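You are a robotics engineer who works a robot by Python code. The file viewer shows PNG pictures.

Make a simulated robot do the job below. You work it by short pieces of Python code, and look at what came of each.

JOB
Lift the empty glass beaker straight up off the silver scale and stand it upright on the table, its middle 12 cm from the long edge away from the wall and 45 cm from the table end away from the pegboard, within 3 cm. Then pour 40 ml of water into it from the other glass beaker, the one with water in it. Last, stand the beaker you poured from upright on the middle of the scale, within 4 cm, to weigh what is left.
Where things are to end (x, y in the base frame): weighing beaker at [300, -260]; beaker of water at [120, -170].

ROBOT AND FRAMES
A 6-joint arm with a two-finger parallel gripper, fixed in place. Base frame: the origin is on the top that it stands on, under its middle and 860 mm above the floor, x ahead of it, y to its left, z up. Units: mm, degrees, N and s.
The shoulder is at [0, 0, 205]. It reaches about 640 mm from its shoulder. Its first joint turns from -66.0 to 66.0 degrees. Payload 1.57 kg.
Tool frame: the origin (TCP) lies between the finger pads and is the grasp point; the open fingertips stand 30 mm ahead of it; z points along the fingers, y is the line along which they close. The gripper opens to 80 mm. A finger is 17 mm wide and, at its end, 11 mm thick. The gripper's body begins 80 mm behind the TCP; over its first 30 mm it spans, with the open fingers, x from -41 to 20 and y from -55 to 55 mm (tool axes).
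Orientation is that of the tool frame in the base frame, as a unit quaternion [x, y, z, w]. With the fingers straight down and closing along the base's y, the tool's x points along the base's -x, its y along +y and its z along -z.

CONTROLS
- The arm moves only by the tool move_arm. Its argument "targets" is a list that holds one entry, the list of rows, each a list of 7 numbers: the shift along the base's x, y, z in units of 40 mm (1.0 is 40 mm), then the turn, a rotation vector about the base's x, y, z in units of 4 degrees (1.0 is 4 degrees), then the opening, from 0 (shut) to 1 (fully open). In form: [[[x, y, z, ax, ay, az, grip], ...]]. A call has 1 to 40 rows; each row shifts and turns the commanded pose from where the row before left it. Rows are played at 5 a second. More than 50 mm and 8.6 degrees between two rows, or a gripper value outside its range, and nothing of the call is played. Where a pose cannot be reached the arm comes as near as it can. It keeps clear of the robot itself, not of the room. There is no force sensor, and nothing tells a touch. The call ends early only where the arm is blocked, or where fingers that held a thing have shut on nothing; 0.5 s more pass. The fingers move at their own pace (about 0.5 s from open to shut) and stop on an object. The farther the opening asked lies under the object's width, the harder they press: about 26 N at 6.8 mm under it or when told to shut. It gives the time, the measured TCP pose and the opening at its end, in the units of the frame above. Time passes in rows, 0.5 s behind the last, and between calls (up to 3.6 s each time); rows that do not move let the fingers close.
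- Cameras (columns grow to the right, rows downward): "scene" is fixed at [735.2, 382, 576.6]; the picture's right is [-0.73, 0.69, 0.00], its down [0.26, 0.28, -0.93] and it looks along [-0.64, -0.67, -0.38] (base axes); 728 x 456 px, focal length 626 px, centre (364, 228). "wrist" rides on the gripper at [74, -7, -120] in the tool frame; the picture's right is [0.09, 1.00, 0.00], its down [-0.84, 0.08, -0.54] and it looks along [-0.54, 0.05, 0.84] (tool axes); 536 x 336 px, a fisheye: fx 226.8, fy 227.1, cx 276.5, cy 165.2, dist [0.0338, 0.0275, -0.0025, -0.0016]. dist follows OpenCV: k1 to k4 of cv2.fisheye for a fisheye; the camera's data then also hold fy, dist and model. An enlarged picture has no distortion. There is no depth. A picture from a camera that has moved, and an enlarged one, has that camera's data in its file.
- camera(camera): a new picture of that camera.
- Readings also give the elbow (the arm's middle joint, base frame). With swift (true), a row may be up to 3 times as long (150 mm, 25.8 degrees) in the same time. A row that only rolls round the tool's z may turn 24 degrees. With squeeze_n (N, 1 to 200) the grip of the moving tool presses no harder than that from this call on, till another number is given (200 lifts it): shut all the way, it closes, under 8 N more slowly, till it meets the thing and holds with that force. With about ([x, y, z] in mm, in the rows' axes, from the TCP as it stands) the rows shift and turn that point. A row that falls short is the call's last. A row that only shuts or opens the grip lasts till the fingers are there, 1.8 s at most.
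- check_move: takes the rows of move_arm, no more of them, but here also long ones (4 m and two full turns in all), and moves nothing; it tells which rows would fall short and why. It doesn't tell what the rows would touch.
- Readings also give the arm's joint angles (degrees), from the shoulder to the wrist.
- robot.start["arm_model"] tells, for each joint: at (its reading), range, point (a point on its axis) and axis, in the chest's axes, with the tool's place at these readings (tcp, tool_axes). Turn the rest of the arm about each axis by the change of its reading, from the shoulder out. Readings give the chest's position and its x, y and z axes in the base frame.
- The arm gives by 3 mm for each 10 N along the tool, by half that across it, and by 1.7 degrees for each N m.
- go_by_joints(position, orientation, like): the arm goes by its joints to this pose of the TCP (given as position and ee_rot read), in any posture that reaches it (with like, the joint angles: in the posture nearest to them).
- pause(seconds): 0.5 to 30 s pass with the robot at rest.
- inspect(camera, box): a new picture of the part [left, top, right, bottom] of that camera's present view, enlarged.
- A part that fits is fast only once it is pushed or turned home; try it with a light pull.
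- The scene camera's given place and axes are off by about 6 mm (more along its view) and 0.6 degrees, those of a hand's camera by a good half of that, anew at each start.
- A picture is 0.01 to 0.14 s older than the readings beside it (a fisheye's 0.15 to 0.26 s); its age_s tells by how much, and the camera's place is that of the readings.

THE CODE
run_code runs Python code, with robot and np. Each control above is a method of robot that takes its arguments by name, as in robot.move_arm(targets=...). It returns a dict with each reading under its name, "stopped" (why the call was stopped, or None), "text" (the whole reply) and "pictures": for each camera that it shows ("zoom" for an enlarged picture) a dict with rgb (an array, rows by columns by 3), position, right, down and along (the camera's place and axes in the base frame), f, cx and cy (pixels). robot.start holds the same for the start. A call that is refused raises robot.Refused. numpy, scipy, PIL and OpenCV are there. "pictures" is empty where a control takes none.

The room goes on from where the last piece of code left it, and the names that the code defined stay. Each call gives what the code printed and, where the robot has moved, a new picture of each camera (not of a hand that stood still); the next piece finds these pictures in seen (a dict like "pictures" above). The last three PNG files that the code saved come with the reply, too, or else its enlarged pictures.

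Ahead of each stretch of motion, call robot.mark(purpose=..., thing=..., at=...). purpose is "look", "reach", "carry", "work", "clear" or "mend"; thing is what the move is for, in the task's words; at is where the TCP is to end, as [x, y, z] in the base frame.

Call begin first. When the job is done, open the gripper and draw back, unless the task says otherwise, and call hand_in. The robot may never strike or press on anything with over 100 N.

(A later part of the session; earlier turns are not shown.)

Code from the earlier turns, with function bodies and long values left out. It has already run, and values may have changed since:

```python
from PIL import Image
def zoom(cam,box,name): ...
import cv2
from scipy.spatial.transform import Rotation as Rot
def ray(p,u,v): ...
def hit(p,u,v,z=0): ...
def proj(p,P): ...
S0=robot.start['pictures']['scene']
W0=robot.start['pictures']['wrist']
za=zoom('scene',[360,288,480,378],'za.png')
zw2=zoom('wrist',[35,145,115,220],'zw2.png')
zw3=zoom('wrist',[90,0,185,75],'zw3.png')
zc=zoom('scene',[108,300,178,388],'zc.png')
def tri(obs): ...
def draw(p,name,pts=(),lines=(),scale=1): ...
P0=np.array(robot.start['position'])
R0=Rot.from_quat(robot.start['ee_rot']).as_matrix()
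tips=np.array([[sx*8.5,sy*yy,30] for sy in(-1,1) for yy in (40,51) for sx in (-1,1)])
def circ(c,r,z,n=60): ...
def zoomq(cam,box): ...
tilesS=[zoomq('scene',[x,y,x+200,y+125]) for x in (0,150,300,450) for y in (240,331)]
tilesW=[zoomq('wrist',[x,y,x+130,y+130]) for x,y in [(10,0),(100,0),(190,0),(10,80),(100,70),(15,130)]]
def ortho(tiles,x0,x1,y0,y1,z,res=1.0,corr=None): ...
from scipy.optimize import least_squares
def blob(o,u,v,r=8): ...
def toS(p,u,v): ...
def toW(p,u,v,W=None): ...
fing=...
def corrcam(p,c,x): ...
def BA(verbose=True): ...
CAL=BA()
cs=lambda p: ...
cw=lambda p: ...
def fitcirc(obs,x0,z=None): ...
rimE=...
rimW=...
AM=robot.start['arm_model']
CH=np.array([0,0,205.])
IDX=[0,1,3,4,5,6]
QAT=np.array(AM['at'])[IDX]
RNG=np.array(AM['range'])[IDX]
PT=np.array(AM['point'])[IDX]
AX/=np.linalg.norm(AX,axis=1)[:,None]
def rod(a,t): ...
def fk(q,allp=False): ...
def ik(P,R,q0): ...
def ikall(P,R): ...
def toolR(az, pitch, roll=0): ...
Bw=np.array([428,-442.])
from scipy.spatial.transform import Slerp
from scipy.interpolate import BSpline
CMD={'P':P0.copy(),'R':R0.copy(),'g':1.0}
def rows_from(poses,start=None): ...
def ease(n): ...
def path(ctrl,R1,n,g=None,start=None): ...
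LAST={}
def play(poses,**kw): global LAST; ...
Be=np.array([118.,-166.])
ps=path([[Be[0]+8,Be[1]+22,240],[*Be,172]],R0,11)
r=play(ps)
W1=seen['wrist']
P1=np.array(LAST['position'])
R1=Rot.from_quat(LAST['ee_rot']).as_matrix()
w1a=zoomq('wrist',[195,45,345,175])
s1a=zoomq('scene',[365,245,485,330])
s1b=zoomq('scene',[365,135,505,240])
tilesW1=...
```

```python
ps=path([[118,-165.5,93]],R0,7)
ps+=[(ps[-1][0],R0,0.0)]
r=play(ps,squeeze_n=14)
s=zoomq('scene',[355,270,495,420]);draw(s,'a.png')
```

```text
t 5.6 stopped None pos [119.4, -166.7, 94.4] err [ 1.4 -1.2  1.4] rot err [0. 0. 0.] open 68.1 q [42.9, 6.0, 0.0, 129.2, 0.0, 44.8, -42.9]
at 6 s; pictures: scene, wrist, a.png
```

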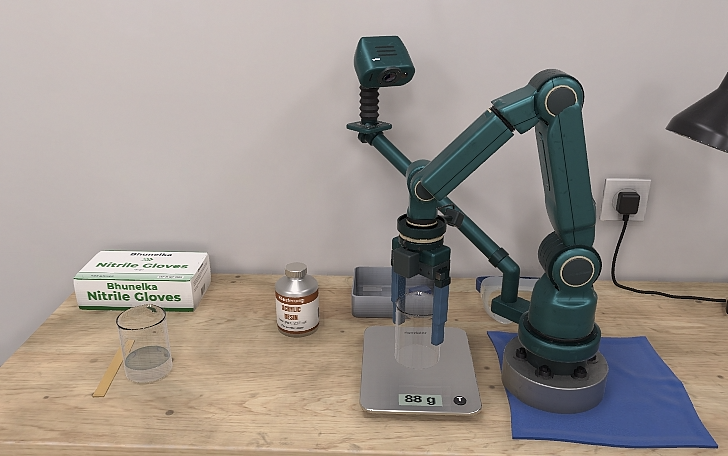

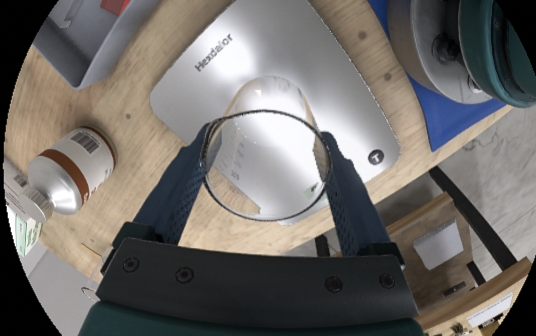

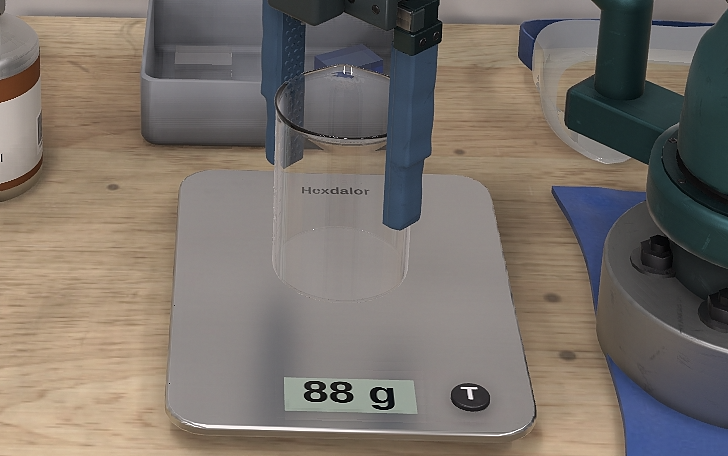

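```python
W2=seen['wrist'];P2=np.array(LAST['position'])
tilesW2=[zoomq('wrist',[x,y,x+130,y+130]) for x,y in [(10,0),(100,0),(190,0),(290,0),(10,90),(100,90),(200,90),(310,90),(30,150)]]
def match(X,tA,cA,tB,cB,h=12,s=6,res=.5):
    a=ortho(tA,X[0]-h,X[0]+h,X[1]-h,X[1]+h,X[2],res,cA).astype(np.float32).mean(2)
    b=ortho(tB,X[0]-h-s,X[0]+h+s,X[1]-h-s,X[1]+h+s,X[2],res,cB).astype(np.float32).mean(2)
    if a.min()<1 or b.min()<1: return None,0
    f=lambda i:cv2.GaussianBlur(i,(0,0),1.5)-cv2.GaussianBlur(i,(0,0),12)
    m=cv2.matchTemplate(f(b),f(a),cv2.TM_CCOEFF_NORMED);_,sc,_,(u,v)=cv2.minMaxLoc(m)
    if not(0<u<m.shape[1]-1 and 0<v<m.shape[0]-1):return None,0
    du=.5*(m[v,u-1]-m[v,u+1])/(m[v,u-1]-2*m[v,u]+m[v,u+1]);dv=.5*(m[v-1,u]-m[v+1,u])/(m[v-1,u]-2*m[v,u]+m[v+1,u])
    return np.array([X[0]+(u+du)*res-s,X[1]-((v+dv)*res-s),X[2]]),sc
cands=[(*x[:2],0) for x in CAL[16:37].reshape(-1,3)]+[(152.8,-53.4,18),(69,-218,18),(193,-93,18),(143,30,1)]
cands+=[(x,y,0) for x in range(160,600,40) for y in range(-500,-100,40) if .673*x+.739*y<100 and .739*x-.673*y>310]
feat=[]
for X in cands:
    X=np.array(X,float);o=[('s',S0,*proj(cs(S0),X)[0])];sc_=[]
    for W,t in ((W0,tilesW),(W1,tilesW1),(W2,tilesW2)):
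        Y,sc=match(X,tilesS,cs,t,cw)
        if sc>.72:o.append(('w',W,*proj(cw(W),Y)[0]));sc_.append((round(sc,2),(Y-X)[:2].round(1)))
    if len(o)>1:feat.append((0 if X[2]==0 else None,o));print(X,sc_)
fing+=[(toS(s1a,207,176),P1,R1,(-1,-1),80.1),(toS(s1a,246,159),P1,R1,(1,-1),80.1),(toS(s1a,428,280),P1,R1,(-1,1),80.1)]
CAL0=CAL.copy();CAL=BA()
```

```text
[ 72.98 -55.85   0.  ] [(0.98, array([-0.7, -1. ])), (0.94, array([-1.9, -0.8])), (0.92, array([-1.6, -0.6]))]
[ 40.17 -90.13   0.  ] [(0.98, array([-0.1, -0.8])), (0.98, array([-1.3, -0.5])), (0.98, array([-1.1, -0.4]))]
[ 135.64 -322.99    0.  ] [(0.99, array([0.7, 1.2])), (0.99, array([-0.2,  1.9])), (0.99, array([0.2, 1.4]))]
[ 451.69 -327.84    0.  ] [(0.99, array([0.1, 0.4])), (0.91, array([-2.1,  2.1]))]
[ 151.57 -626.46    0.  ] [(0.94, array([2.3, 4.3]))]
[ 567.95 -480.69    0.  ] [(0.95, array([1.1, 0.5]))]
[ -37.17 -214.35    0.  ] [(0.99, array([1.5, 0.6])), (0.99, array([0.5, 0.4])), (0.99, array([0.4, 0.5]))]
[  69. -218.   18.] [(0.84, array([-0.8,  0.1])), (0.84, array([-0.9, -0. ]))]
[143.  30.   1.] [(0.96, array([-2.1, -1.5])), (0.87, array([-1.9, -0.3]))]
[ 160. -340.    0.] [(0.78, array([ 3.5, -1.6])), (0.76, array([ 2.7, -0.6])), (0.79, array([ 3.3, -1.7]))]
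[ 160. -300.    0.] [(0.89, array([0.7, 0.6])), (0.97, array([-0.3,  1.7])), (0.96, array([0.2, 1.2]))]
[ 200. -300.    0.] [(0.92, array([0., 1.]))]
[ 200. -260.    0.] [(0.96, array([0.1, 0.6]))]
[ 240. -420.    0.] [(0.89, array([1.5, 1. ]))]
[ 240. -380.    0.] [(0.84, array([0.6, 1.1]))]
[ 240. -340.    0.] [(0.88, array([0.6, 1.1])), (0.77, array([0.1, 1.6]))]
[ 240. -300.    0.] [(0.96, array([-0.2,  0.8]))]
[ 240. -260.    0.] [(0.97, array([-0. ,  0.5]))]
[ 240. -220.    0.] [(0.97, array([-0.6,  0.4])), (0.96, array([-1.8,  1.6]))]
[ 280. -500.    0.] [(0.94, array([1.1, 2. ]))]
[ 280. -460.    0.] [(0.88, array([1.1, 1.6]))]
[ 280. -420.    0.] [(0.89, array([0.4, 1.4])), (0.97, array([0., 3.])), (0.98, array([1.1, 1.6]))]
[ 280. -380.    0.] [(0.92, array([0.4, 1. ])), (0.97, array([0.7, 1.6]))]
[ 280. -340.    0.] [(0.91, array([0.2, 1.2]))]
[ 280. -300.    0.] [(0.94, array([0.2, 0.6]))]
[ 280. -260.    0.] [(0.96, array([-0.2,  0.4])), (0.91, array([-1.1,  1.4]))]
[ 280. -220.    0.] [(0.92, array([-0.2, -0. ])), (0.92, array([-1.2,  1. ])), (0.92, array([-0.3,  0.6]))]
[ 280. -180.    0.] [(0.96, array([-0.7, -0.2])), (0.97, array([-2.,  1.]))]
[ 320. -500.    0.] [(0.87, array([1.1, 1.6])), (0.96, array([0.7, 3.6]))]
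[ 320. -460.    0.] [(0.81, array([0.4, 1.9])), (0.91, array([0.1, 3.6])), (0.92, array([1.6, 1.6]))]
[ 320. -420.    0.] [(0.89, array([0.5, 1. ])), (0.93, array([1.2, 1.6]))]
[ 320. -380.    0.] [(0.85, array([0.4, 0.9]))]
[ 320. -340.    0.] [(0.91, array([-0.4,  1. ]))]
[ 320. -300.    0.] [(0.95, array([0.2, 0.6]))]
[ 320. -260.    0.] [(0.96, array([-0.3,  0.6])), (0.91, array([-1.2,  1.4])), (0.93, array([-0.7,  0.8]))]
[ 320. -220.    0.] [(0.95, array([-0.4,  0.1])), (0.91, array([-1.9,  1.4])), (0.91, array([-0.8,  0.6]))]
[ 320. -180.    0.] [(0.95, array([-0.7, -0.2])), (0.94, array([-2.1,  1. ])), (0.91, array([-1.3,  0.7]))]
[ 360. -460.    0.] [(0.91, array([0.6, 1.5])), (0.96, array([2.2, 1.2]))]
[ 360. -420.    0.] [(0.78, array([0.7, 1.1]))]
[ 360. -380.    0.] [(0.84, array([-0.1,  0.9]))]
[ 360. -340.    0.] [(0.93, array([0.4, 0.5]))]
[ 360. -300.    0.] [(0.97, array([0.1, 0.6])), (0.98, array([-1.,  2.]))]
[ 360. -260.    0.] [(0.94, array([-0.5,  0.8])), (0.94, array([-1.4,  1.7]))]
[ 360. -220.    0.] [(0.97, array([-0.4,  0.1])), (0.92, array([-2.1,  0.9]))]
[ 400. -420.    0.] [(0.74, array([ 1.5, -0.1]))]
[ 400. -380.    0.] [(0.94, array([-0.1,  0.9]))]
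[ 400. -340.    0.] [(0.95, array([0.2, 0.7]))]
[ 400. -300.    0.] [(0.94, array([-0.1,  0.4])), (0.94, array([-1.5,  2. ]))]
[ 400. -260.    0.] [(0.96, array([-0.5,  0.4])), (0.9, array([-2.1,  1.8]))]
[ 440. -380.    0.] [(0.94, array([0.4, 0.5]))]
[ 440. -340.    0.] [(0.98, array([0.3, 0.3])), (0.95, array([-1.5,  2.1]))]
[ 440. -300.    0.] [(0.94, array([-0.1,  0.3])), (0.79, array([-2.1,  1.8]))]
[ 480. -420.    0.] [(0.89, array([0.4, 0.4]))]
[ 480. -380.    0.] [(0.92, array([0.6, 0.2]))]
[ 480. -340.    0.] [(0.92, array([0.6, 0.1]))]
[ 520. -460.    0.] [(0.81, array([0.3, 0.9]))]
[ 520. -380.    0.] [(0.85, array([0.1, 0.6]))]
[ 560. -500.    0.] [(0.88, array([1.5, 0. ]))]
[ 560. -460.    0.] [(0.89, array([ 1.4, -0. ]))]
[-2.59  0.89  5.73 -0.35 -0.44 -0.18  5.42  0.64  7.08 -0.06 -0.08  0.15  0.49 -0.61 -0.41 73.37] 32.179311421317664
[[  72.2  -56.2   -0.1]
 [  39.8  -90.1   -0. ]
 [ 135.2 -320.8   -0. ]
 [ 449.2 -326.9   -0. ]
 [ 152.2 -620.9   -0. ]
 [ 565.1 -479.     0. ]
 [ -36.2 -212.8   -0. ]
 [  68.4 -217.6   17.3]
 [ 141.7   29.2    1.2]
 [ 161.6 -339.6    0.2]
 [ 159.6 -298.1   -0. ]
 [ 199.1 -298.3   -0. ]
 [ 199.1 -258.6   -0. ]
 [ 239.4 -417.4    0. ]
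 [ 239.1 -377.8   -0. ]
 [ 239.1 -338.1   -0. ]
 [ 238.8 -298.5   -0. ]
 [ 238.9 -258.8   -0. ]
 [ 238.5 -218.9   -0. ]
 [ 279.1 -496.8   -0. ]
 [ 279.1 -457.1   -0. ]
 [ 278.9 -417.3    0. ]
 [ 278.9 -377.9    0. ]
 [ 278.7 -338.2   -0. ]
 [ 278.7 -298.6    0. ]
 [ 278.5 -258.9   -0. ]
 [ 278.6 -219.4    0. ]
 [ 278.2 -179.6   -0. ]
 [ 318.9 -496.5   -0. ]
 [ 318.8 -456.9    0. ]
 [ 318.7 -417.7    0. ]
 [ 318.5 -378.1   -0. ]
 [ 318.3 -338.5   -0. ]
 [ 318.5 -298.7    0. ]
 [ 318.2 -259.2   -0. ]
 [ 318.2 -219.5   -0. ]
 [ 318.1 -179.8   -0. ]
 [ 358.6 -457.4    0. ]
 [ 358.4 -417.9    0. ]
 [ 358.1 -378.4   -0. ]
 [ 358.3 -338.6    0. ]
 [ 358.2 -298.7    0. ]
 [ 358.  -259.    -0. ]
 [ 357.9 -219.6   -0. ]
 [ 398.2 -418.2    0. ]
 [ 397.9 -378.5   -0. ]
 [ 398.  -338.7    0. ]
 [ 397.9 -298.9   -0. ]
 [ 397.7 -259.2   -0. ]
 [ 437.8 -378.6    0. ]
 [ 437.7 -338.9   -0. ]
 [ 437.5 -299.2   -0. ]
 [ 477.5 -418.6   -0. ]
 [ 477.6 -378.8    0. ]
 [ 477.5 -339.1    0. ]
 [ 517.4 -458.3   -0. ]
 [ 517.3 -378.9    0. ]
 [ 557.2 -498.2    0. ]
 [ 557.2 -458.5    0. ]]
[-0.6  0.2  0.8 -0.9 -1.1 -0.4  2.2  0.3  1.8 -0.2 -0.3  0.6  0.5 -0.4 -0.4 -0.3 -0.3 -0.1 -0.4 -0.5 -0.3  0.3  0.5  0.3 -0.1 -0.2 -0.  -0.3 -0.6 -0.3  0.2
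  0.6  0.2 -0.1 -0.1  0.6 -0.  -0.4  0.1 -0.4  0.4  0.2 -0.1 -0.1  0.1  0.   0.1 -0.4 -0.2  0.7 -0.1  0.3  0.1 -0.3  0.4  0.  -0.1 -0.1  0.3 -0.3 -0.1  0.2
 -0.1 -1.1 -0.1  0.2  0.2  0.2  0.  -0.1 -0.1 -0.3 -0.1  0.3  0.  -0.1 -0.3  0.3  0.7 -0.  -0.6  0.8 -3.6 -0.2  0.2 -0.8  0.4 -0.6  1.7 -1.6 -0.   0.2  0.1
 -0.1 -0.1 -0.4  0.5  0.2 -0.2 -0.1  0.3  0.  -0.3  0.4 -0.   0.2  0.1 -0.2  0.2  0.  -0.1  0.1  0.1 -0.2 -0.   0.1 -0.  -0.1  0.2 -0.   0.1  0.1 -0.3  0.
  0.   0.1 -0.1  0.3 -0.1 -0.2  0.4 -0.   0.1  0.1 -0.1  0.1 -0.1  0.7  0.1 -0.  -0.  -0.6  0.6 -0.1  0.2 -0.  -0.2  0.3 -0.   0.1  0.  -0.1  0.1  0.   0.3
  0.2  0.1  0.6 -0.7  0.3  0.3 -0.5  0.1  0.   0.1  0.1  0.3 -0.  -0.3 -0.   0.2  0.1 -0.2  0.2  0.   0.   0.1 -0.1 -0.  -0.   0.2  0.   0.  -0.1 -0.2  0.3
  0.1 -0.3  0.  -0.  -0.2 -0.2  0.3  0.4 -0.5 -0.1  0.2 -0.   0.1 -0.2 -0.3  0.5 -0.   0.3  0.2  0.3  0.3 -0.6  0.1  0.1  0.3  0.3  0.1  0.6 -0.7  0.3  0.4
 -0.6  0.1 -0.1  0.   0.2  0.3  0.  -0.5 -0.   0.  -0.  -0.   0.1 -0.1  0.2 -0.1 -0.2  0.4  0.  -0.1  0.2 -0.1 -0.2 -0.1  0.  -0.1 -0.3 -0.1 -0.3  0.2  0.5
 -0.  -0.  -0.  -0.1 -0.1 -0.3 -0.7  0.5  0.7 -0.2 -0.   0.  -0.1  0.  -0.3 -0.3  0.5  0.2 -0.1  0.2 -0.1  0.1  0.1  0.5  0.2 -0.9  0.  -0.   0.  -0.  -0.
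 -0.1  0.1 -0.2  0.   0.3  0.  -0.1  0.1  0.1 -0.2  0.1  0.1  0.3  0.1 -0.2 -0.3  0.2 -0.   0.2  0.2 -0.1  0.  -0.3  0.3 -0.1 -0.  -0.1 -0.1 -0.4  0.1  0.6
  0.1 -0.3 -0.1  0.5 -0.6 -0.   0.1 -0.1  0.   0.2  0.  -0.1  0.1  0.  -0.2 -0.   0.1  0.1  0.2 -0.2 -0.4  0.4 -0.1  0.2  0.1  0.1 -0.2 -0.4  0.6  0.  -0.1
 -0.   0.2 -0.2 -0.   0.   0.   0.2 -0.3 -0.3  0.4 -0.1  0.1 -0.1  0.1 -0.3 -0.2  0.7 -0.  -0.1 -0.2  0.3 -0.1  0.  -0.1 -0.1  0.3 -0.4  0.1 -0.2  0.   0.2
 -0.5 -0.  -0.  -0.1  0.2  0.1  0.  -0.  -0.1  0.1 -0.1  0.  -0.1 -0.2  0.4 -0.4  0.  -0.2 -0.1  0.4 -0.5  0.1  0.5  0.4  0.2 -0.1 -0.1  0.  -0.8 -1.4  0.3
  0.6 -0.5  0.2  0.2  0.1 -0.   0.3 -0.2 -0.3 -0.3  0.6  0.3  0.  -0.3 -1.  -0.4  0.4  0.3]
at 6 s; pictures: 052_zoom.png, 053_zoom.png, 054_zoom.png
```

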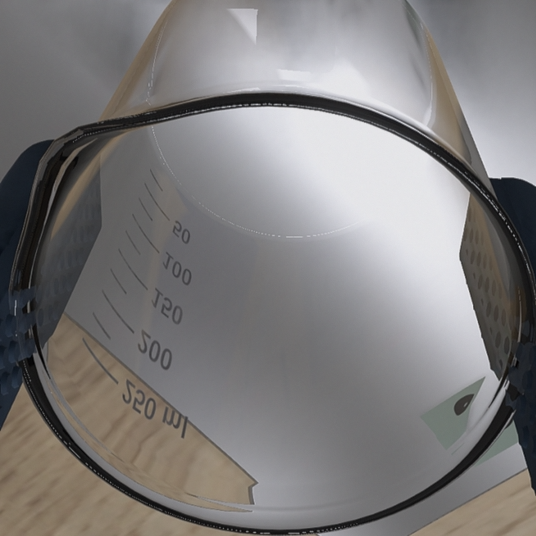

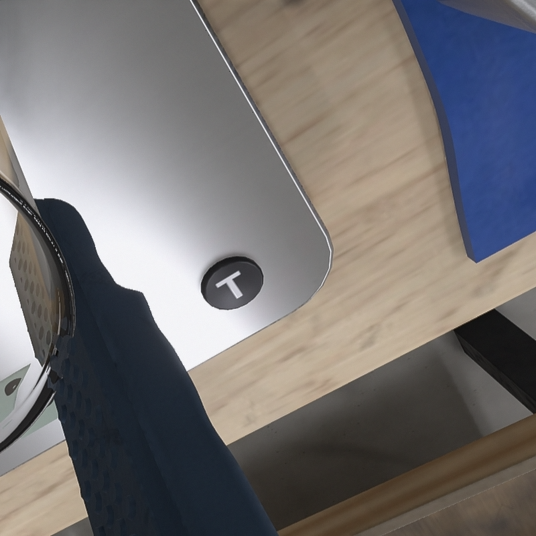

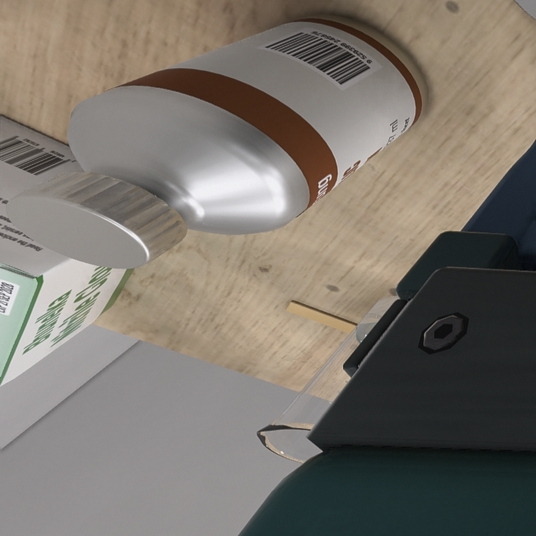

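```python
robot.mark(purpose='carry',thing='empty glass beaker',at=[301,-260,77])
ps=path([[119,-166.3,150],[119,-166.3,175],[210,-213,170],[301,-260,135],[301,-260,105],[301,-260,76.6]],R0,24)
print(np.array([p[0] for p in ps]).round(1).tolist())
c=robot.check_move(targets=[rows_from(ps)])['text'];print(c)
if c.startswith('every'):
    r=play(ps)
    uv=proj(cs(S0),[300,-260,45])[0]
    s=zoomq('scene',[uv[0]-70,uv[1]-55,uv[0]+70,uv[1]+55]);draw(s,'a.png',np.r_[proj(cs(s),circ((300,-260),35,0,20)),proj(cs(s),circ((300,-260),35,95,20))])
```

```text
[[118.0, -165.5, 94.4], [118.1, -165.6, 98.7], [118.2, -165.7, 105.8], [118.4, -165.8, 115.5], [118.6, -166.0, 127.7], [118.8, -166.1, 142.2], [119.0, -166.3, 158.7], [128.4, -171.1, 170.8], [145.8, -180.0, 172.9], [164.3, -189.5, 172.5], [183.4, -199.3, 170.8], [202.7, -209.3, 167.8], [221.7, -219.1, 163.4], [240.3, -228.6, 157.9], [257.9, -237.7, 151.6], [274.2, -246.1, 144.5], [288.7, -253.6, 136.3], [299.5, -259.2, 125.5], [301.0, -260.0, 111.3], [301.0, -260.0, 99.1], [301.0, -260.0, 89.4], [301.0, -260.0, 82.3], [301.0, -260.0, 78.0], [301.0, -260.0, 76.6]]
every row is in reach
t 9.2 stopped stopped in row 10: the held thing left the tool; the commanded pose is now the measured one pos [156.3, -187.9, 173.2] err [-144.7   72.1   96.6] rot err [-0.11  0.11  0.  ] open 24.7 q [40.3, 6.6, 0.0, 102.5, -0.2, 71.0, -40.3]
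at 9 s; pictures: scene, wrist, a.png
```

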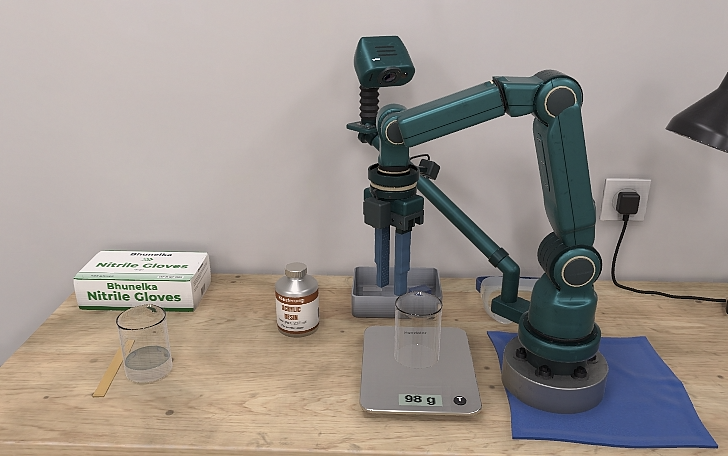

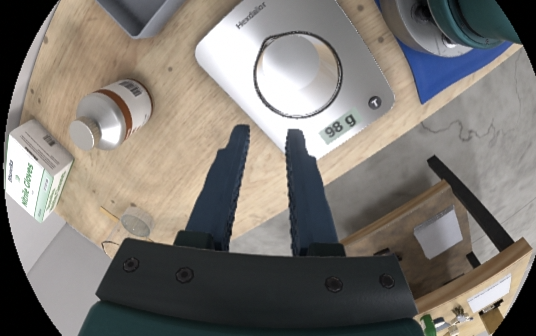

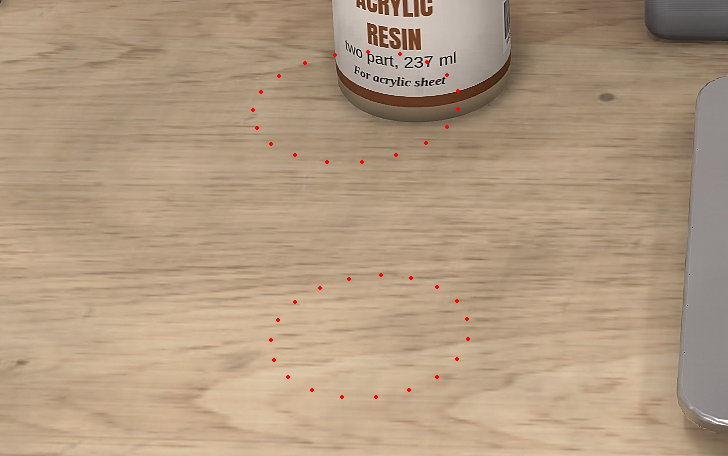

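```python
print(LAST['text'])
def sync():
    CMD['P']=np.array(LAST['position'],float);CMD['R']=Rot.from_quat(LAST['ee_rot']).as_matrix()
sync()
za2=zoomq('scene',[360,288,480,378])
Image.fromarray(np.vstack([za['rgb'],za2['rgb']]).astype(np.uint8)).save('a.png')
w3=zoomq('wrist',[235,15,360,135]);draw(w3,'b.png',proj(cw(w3),circ(Be,35,112.3,40)))
w3b=zoomq('wrist',[170,110,370,265]);draw(w3b,'c.png')
print('empty rim before',fitcirc([(cs(za),rimE[0][1]),(cw(zw3),rimE[1][1])],[120,-165,35,115]))
print('water rim',fitcirc([(cs(zc),rimW[0][1]),(cw(zw2),rimW[1][1])],[425,-445,35,95]))
```

```text
t: 9.2
position: [156.3, -187.9, 173.2]
ee_rot: [0.0, 1.0, -0.001, -0.001]
opening: 24.7
joint angles: [40.3, 6.6, 0.0, 102.5, -0.2, 71.0, -40.3]
elbow: [35.9, -32.0, 429.7]
joints allow a turn about the tool's z of: [210.0, -130.0]
chest position: [0.7, 0.2, 205.8]
chest axes: [[1.0, 0.0, 0.0], [0.0, 1.0, 0.0], [0.0, 0.0, 1.0]]
stopped in row 10: the held thing left the tool; the commanded pose is now the measured one
empty rim before (array([ 117.69, -164.65,   34.72,  112.06]), np.float64(0.69))
water rim (array([ 425.53, -440.  ,   35.86,   94.69]), np.float64(0.84))
at 10 s; pictures: a.png, b.png, c.png
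```

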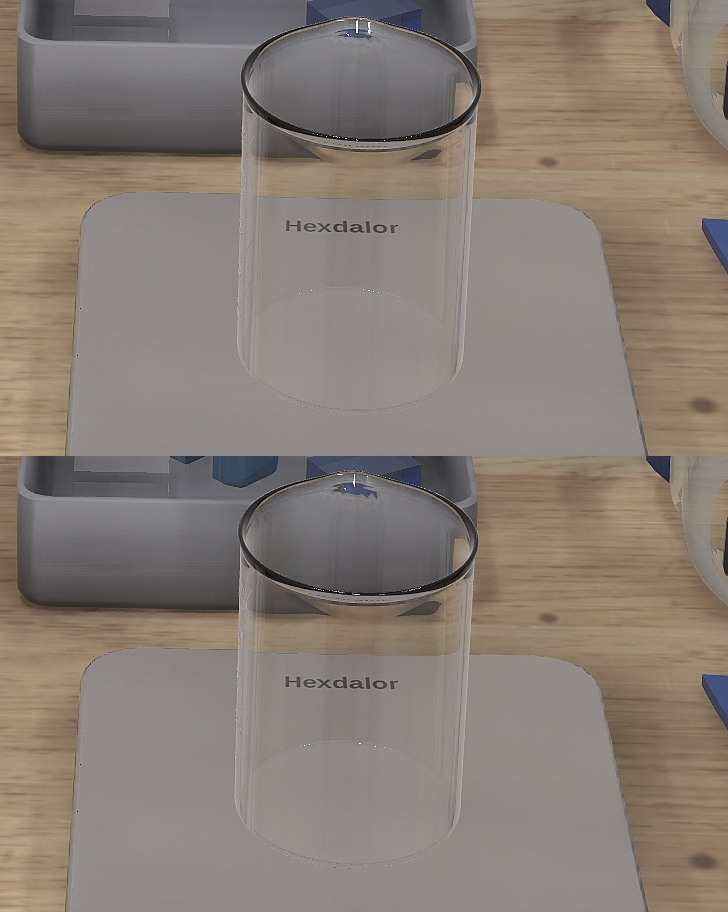

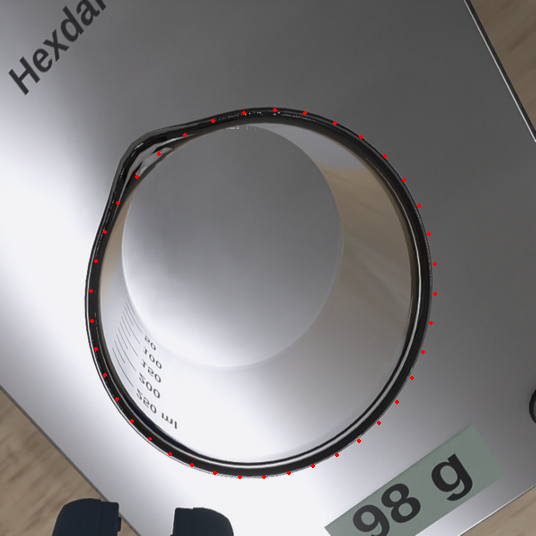

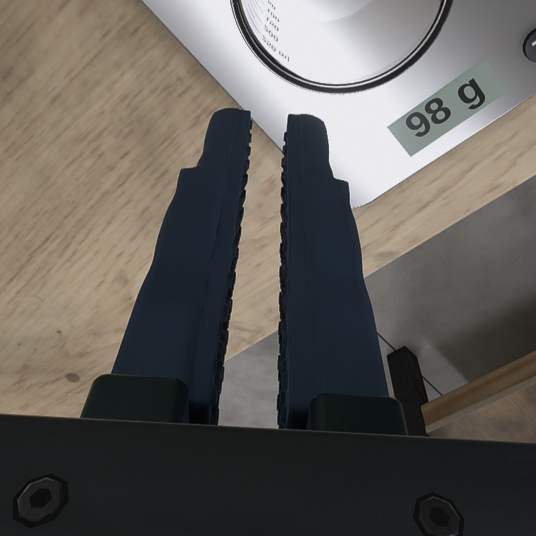

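```python
t=cw(tilesW2[6])
print('tips',hit(t,100,165,P2[2]-29.4),hit(t,470,190,P2[2]-29.4),hit(t,101,228,P2[2]-29.4),hit(t,460,255,P2[2]-29.4),P2)
print('rim',fitcirc([(t,[(270,98),(380,115),(480,182),(525,290),(490,430),(400,508),(280,531),(150,505),(50,420),(22,300)])],[118,-166,35,112],112.2))
draw(tilesW2[6],'a.png',scale=2)
im=np.vstack([W1['rgb'][90:300,70:460],W2['rgb'][90:300,70:460]]).astype(np.uint8)
Image.fromarray(im).resize((390*3,420*3),Image.LANCZOS).save('b.png')
s=zoomq('scene',[340,190,450,305]);draw(s,'c.png')
```

```text
tips [ 114.51 -198.17   65.  ] [ 113.44 -132.55   65.  ] [ 127.01 -198.54   65.  ] [ 126.71 -131.99   65.  ] [ 119.4 -166.7   94.4]
rim (array([ 117.72, -165.27,   34.52]), np.float64(0.63))
at 10 s; pictures: a.png, b.png, c.png
```

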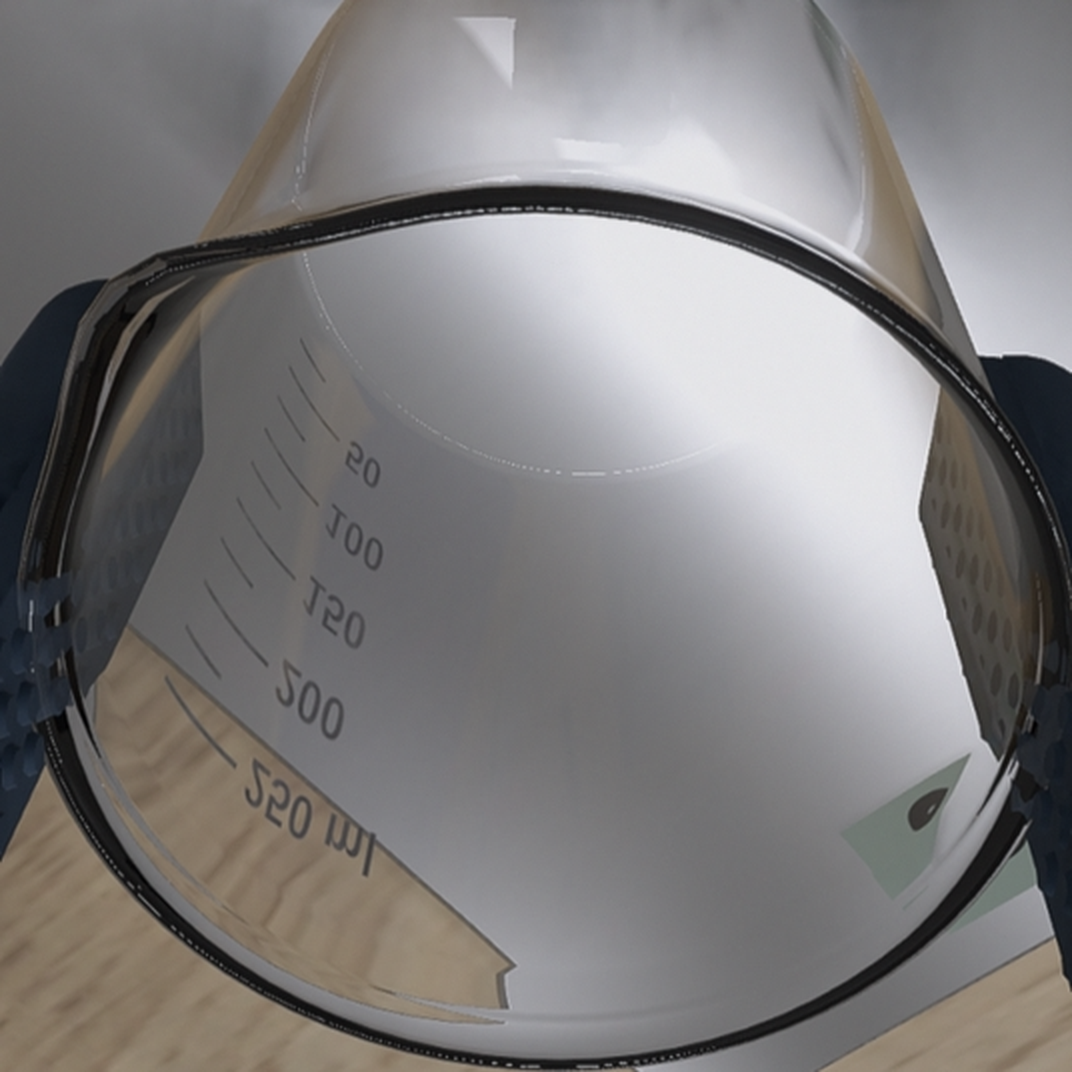

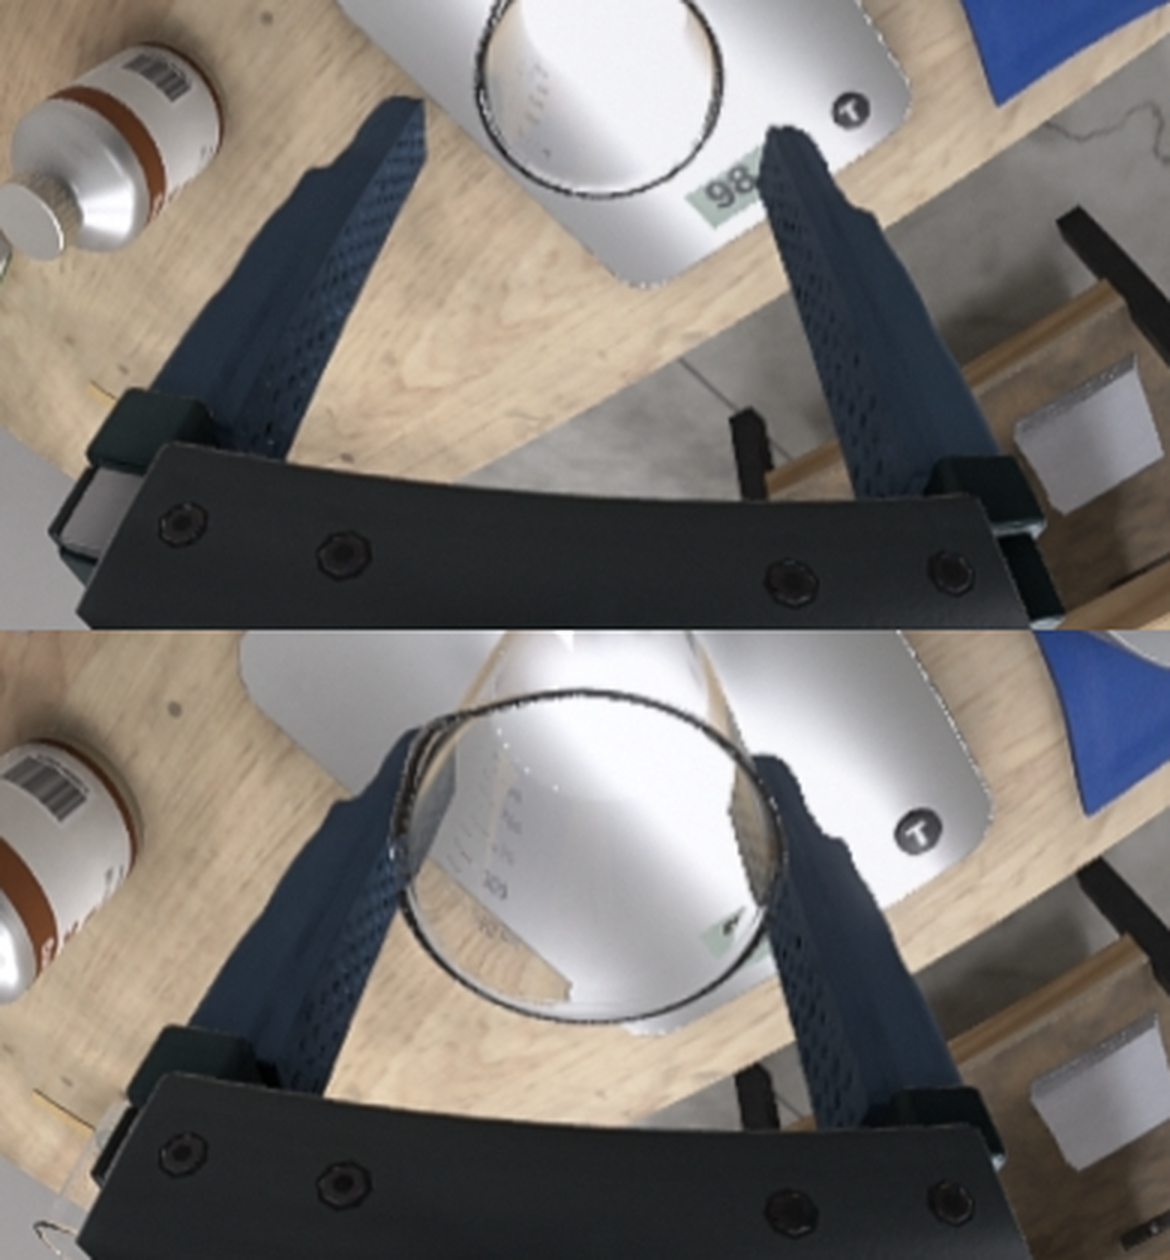

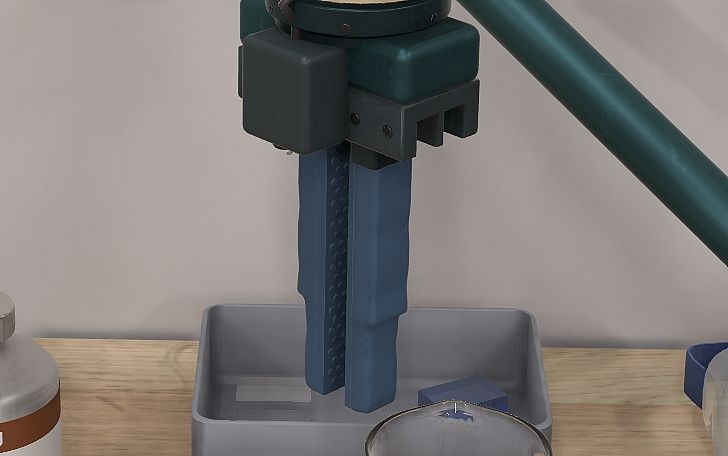

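```python
robot.mark(purpose='mend',thing='empty glass beaker',at=[117,-166,86])
ps=path([[116.3,-166,176],[116.3,-166,150],[116.3,-166,85]],R0,13,g=1.0)
print(np.array([p[0] for p in ps]).round(1).tolist())
r=play(ps,squeeze_n=200)
if r['stopped'] is None:
    r=play([(CMD['P'],R0,0.0)])
    s=zoomq('scene',[355,270,495,420]);draw(s,'a.png')
    robot.mark(purpose='carry',thing='empty glass beaker',at=[301,-260,69])
    r=play(path([CMD['P']+[0.8,-0.5,16]],R0,4))
    s=zoomq('scene',[355,270,495,420]);draw(s,'b.png')
```

```text
[[154.7, -187.0, 173.3], [149.9, -184.4, 173.6], [142.2, -180.2, 173.7], [132.1, -174.6, 173.1], [120.5, -168.3, 169.8], [116.3, -166.0, 156.8], [116.3, -166.0, 141.3], [116.3, -166.0, 126.3], [116.3, -166.0, 112.7], [116.3, -166.0, 101.1], [116.3, -166.0, 92.3], [116.3, -166.0, 86.9], [116.3, -166.0, 85.0]]
t 13.0 stopped None pos [114.8, -165.2, 84.1] err [-1.5  0.8 -0.9] rot err [-0.11  0.11  0.11] open 79.6 q [43.3, 7.3, 0.0, 131.3, -0.3, 41.5, -43.1]
t 13.9 stopped None pos [114.8, -165.2, 84.0] err [-1.5  0.8 -1. ] rot err [-0.11  0.11  0.11] open 68.2 q [43.3, 7.3, 0.0, 131.2, -0.2, 41.5, -43.2]
t 15.2 stopped None pos [116.9, -164.8, 100.8] err [-0.2  1.7 -0.2] rot err [-0.11  0.11  0.11] open 68.2 q [42.8, 4.3, 0.0, 128.7, -0.2, 47.0, -42.7]
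at 15 s; pictures: scene, wrist, a.png, b.png
```

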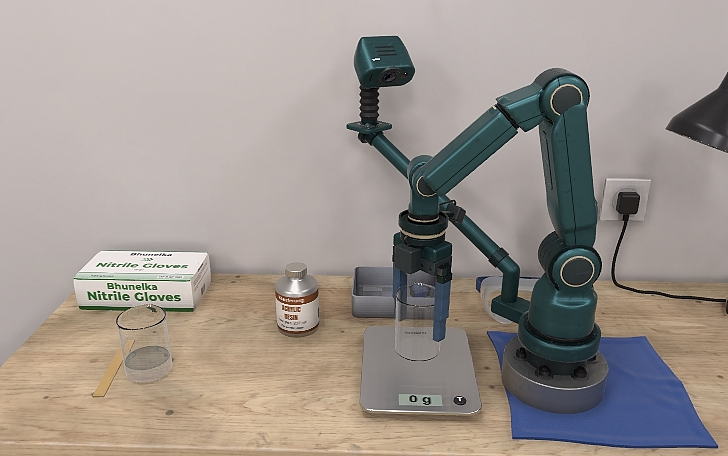

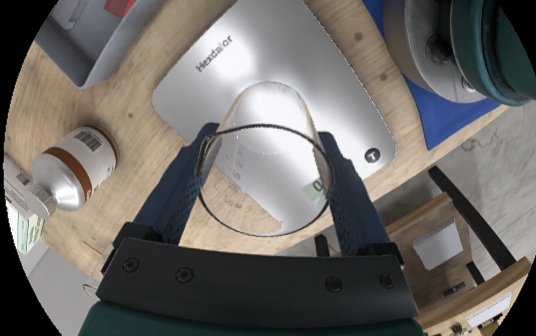

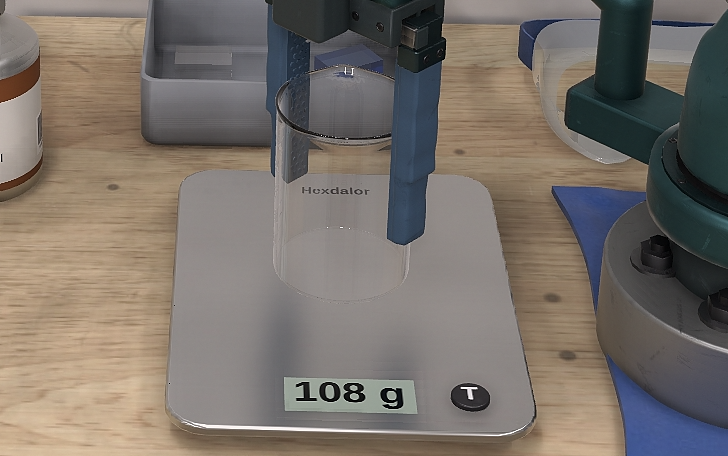

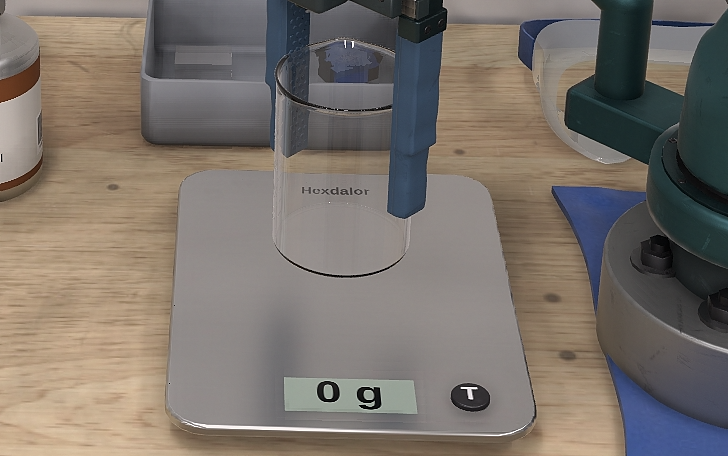

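```python
x,y,_=CMD['P']
T=np.array([298.,-259.5])
ps=path([[x,y,125],[x,y,145],[207,-213,138],[*T,110],[*T,88],[*T,66.8]],R0,21)
c=robot.check_move(targets=[rows_from(ps)])['text'];print(c)
if c.startswith('every'):
    r=play(ps)
    uv=proj(cs(S0),[300,-260,45])[0]
    s=zoomq('scene',[uv[0]-70,uv[1]-50,uv[0]+70,uv[1]+50]);draw(s,'a.png',np.r_[proj(cs(s),circ((300,-260),35,0,20)),proj(cs(s),circ((300,-260),35,95,20))])
```

```text
every row is in reach
t 19.8 stopped None pos [297.8, -257.1, 66.0] err [-0.2  2.4 -0.8] rot err [-0.23  0.11  0.  ] open 68.2 q [34.8, 55.5, 0.0, 51.6, -0.2, 73.0, -34.9]
at 20 s; pictures: scene, wrist, a.png
```

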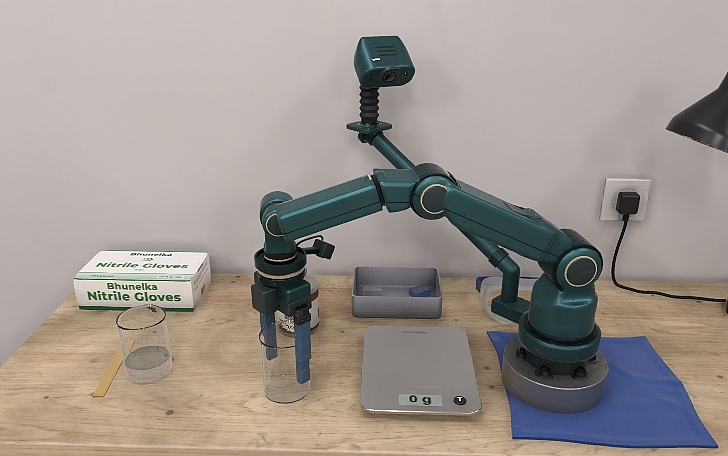

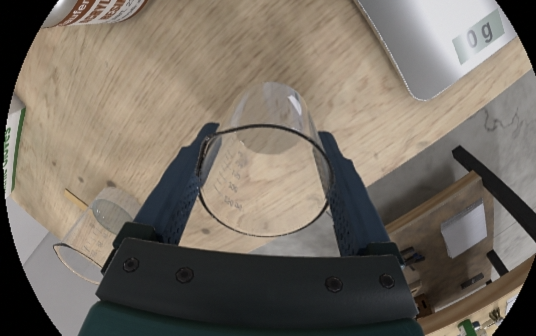

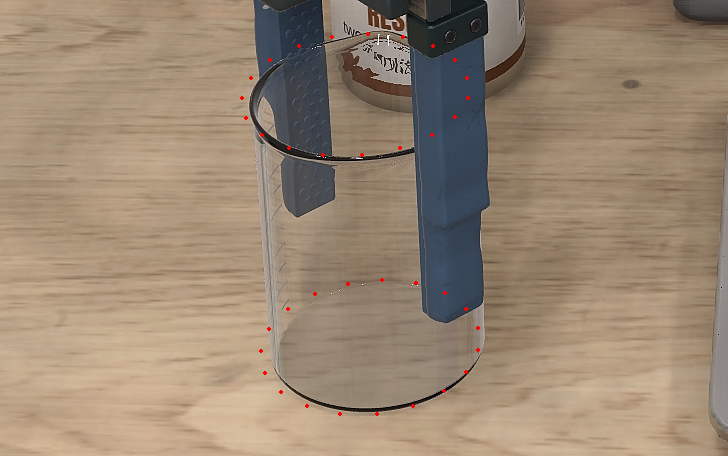

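```python
P3=np.array(LAST['position']);R3=Rot.from_quat(LAST['ee_rot']).as_matrix();W3=seen['wrist']
sR=s
w3a=zoomq('wrist',[45,175,155,290]);draw(w3a,'a.png',np.r_[proj(cw(w3a),circ((426,-440),35,95,24)),proj(cw(w3a),circ((426,-440),34,0,24))],scale=2)
s3=zoomq('scene',[235,180,395,320]);draw(s3,'b.png',proj(cs(s3),P3+np.array([[x,-7,z] for x in (60,80,100) for z in(-120,-140,-160)]+[[0,0,-214]])@R3.T),scale=2)
print(fitcirc([(cs(sR),[(252,108),(263,134),(300,152),(350,159),(400,153),(275,62),(320,44)]),(cw(W3),[(265,125),(300,133),(330,170),(320,212),(270,236),(220,220),(199,190)])],[300,-257,35,95]))
```

```text
(array([ 297.75, -257.81,   34.93,   93.89]), np.float64(1.09))
at 20 s; pictures: a.png, b.png
```

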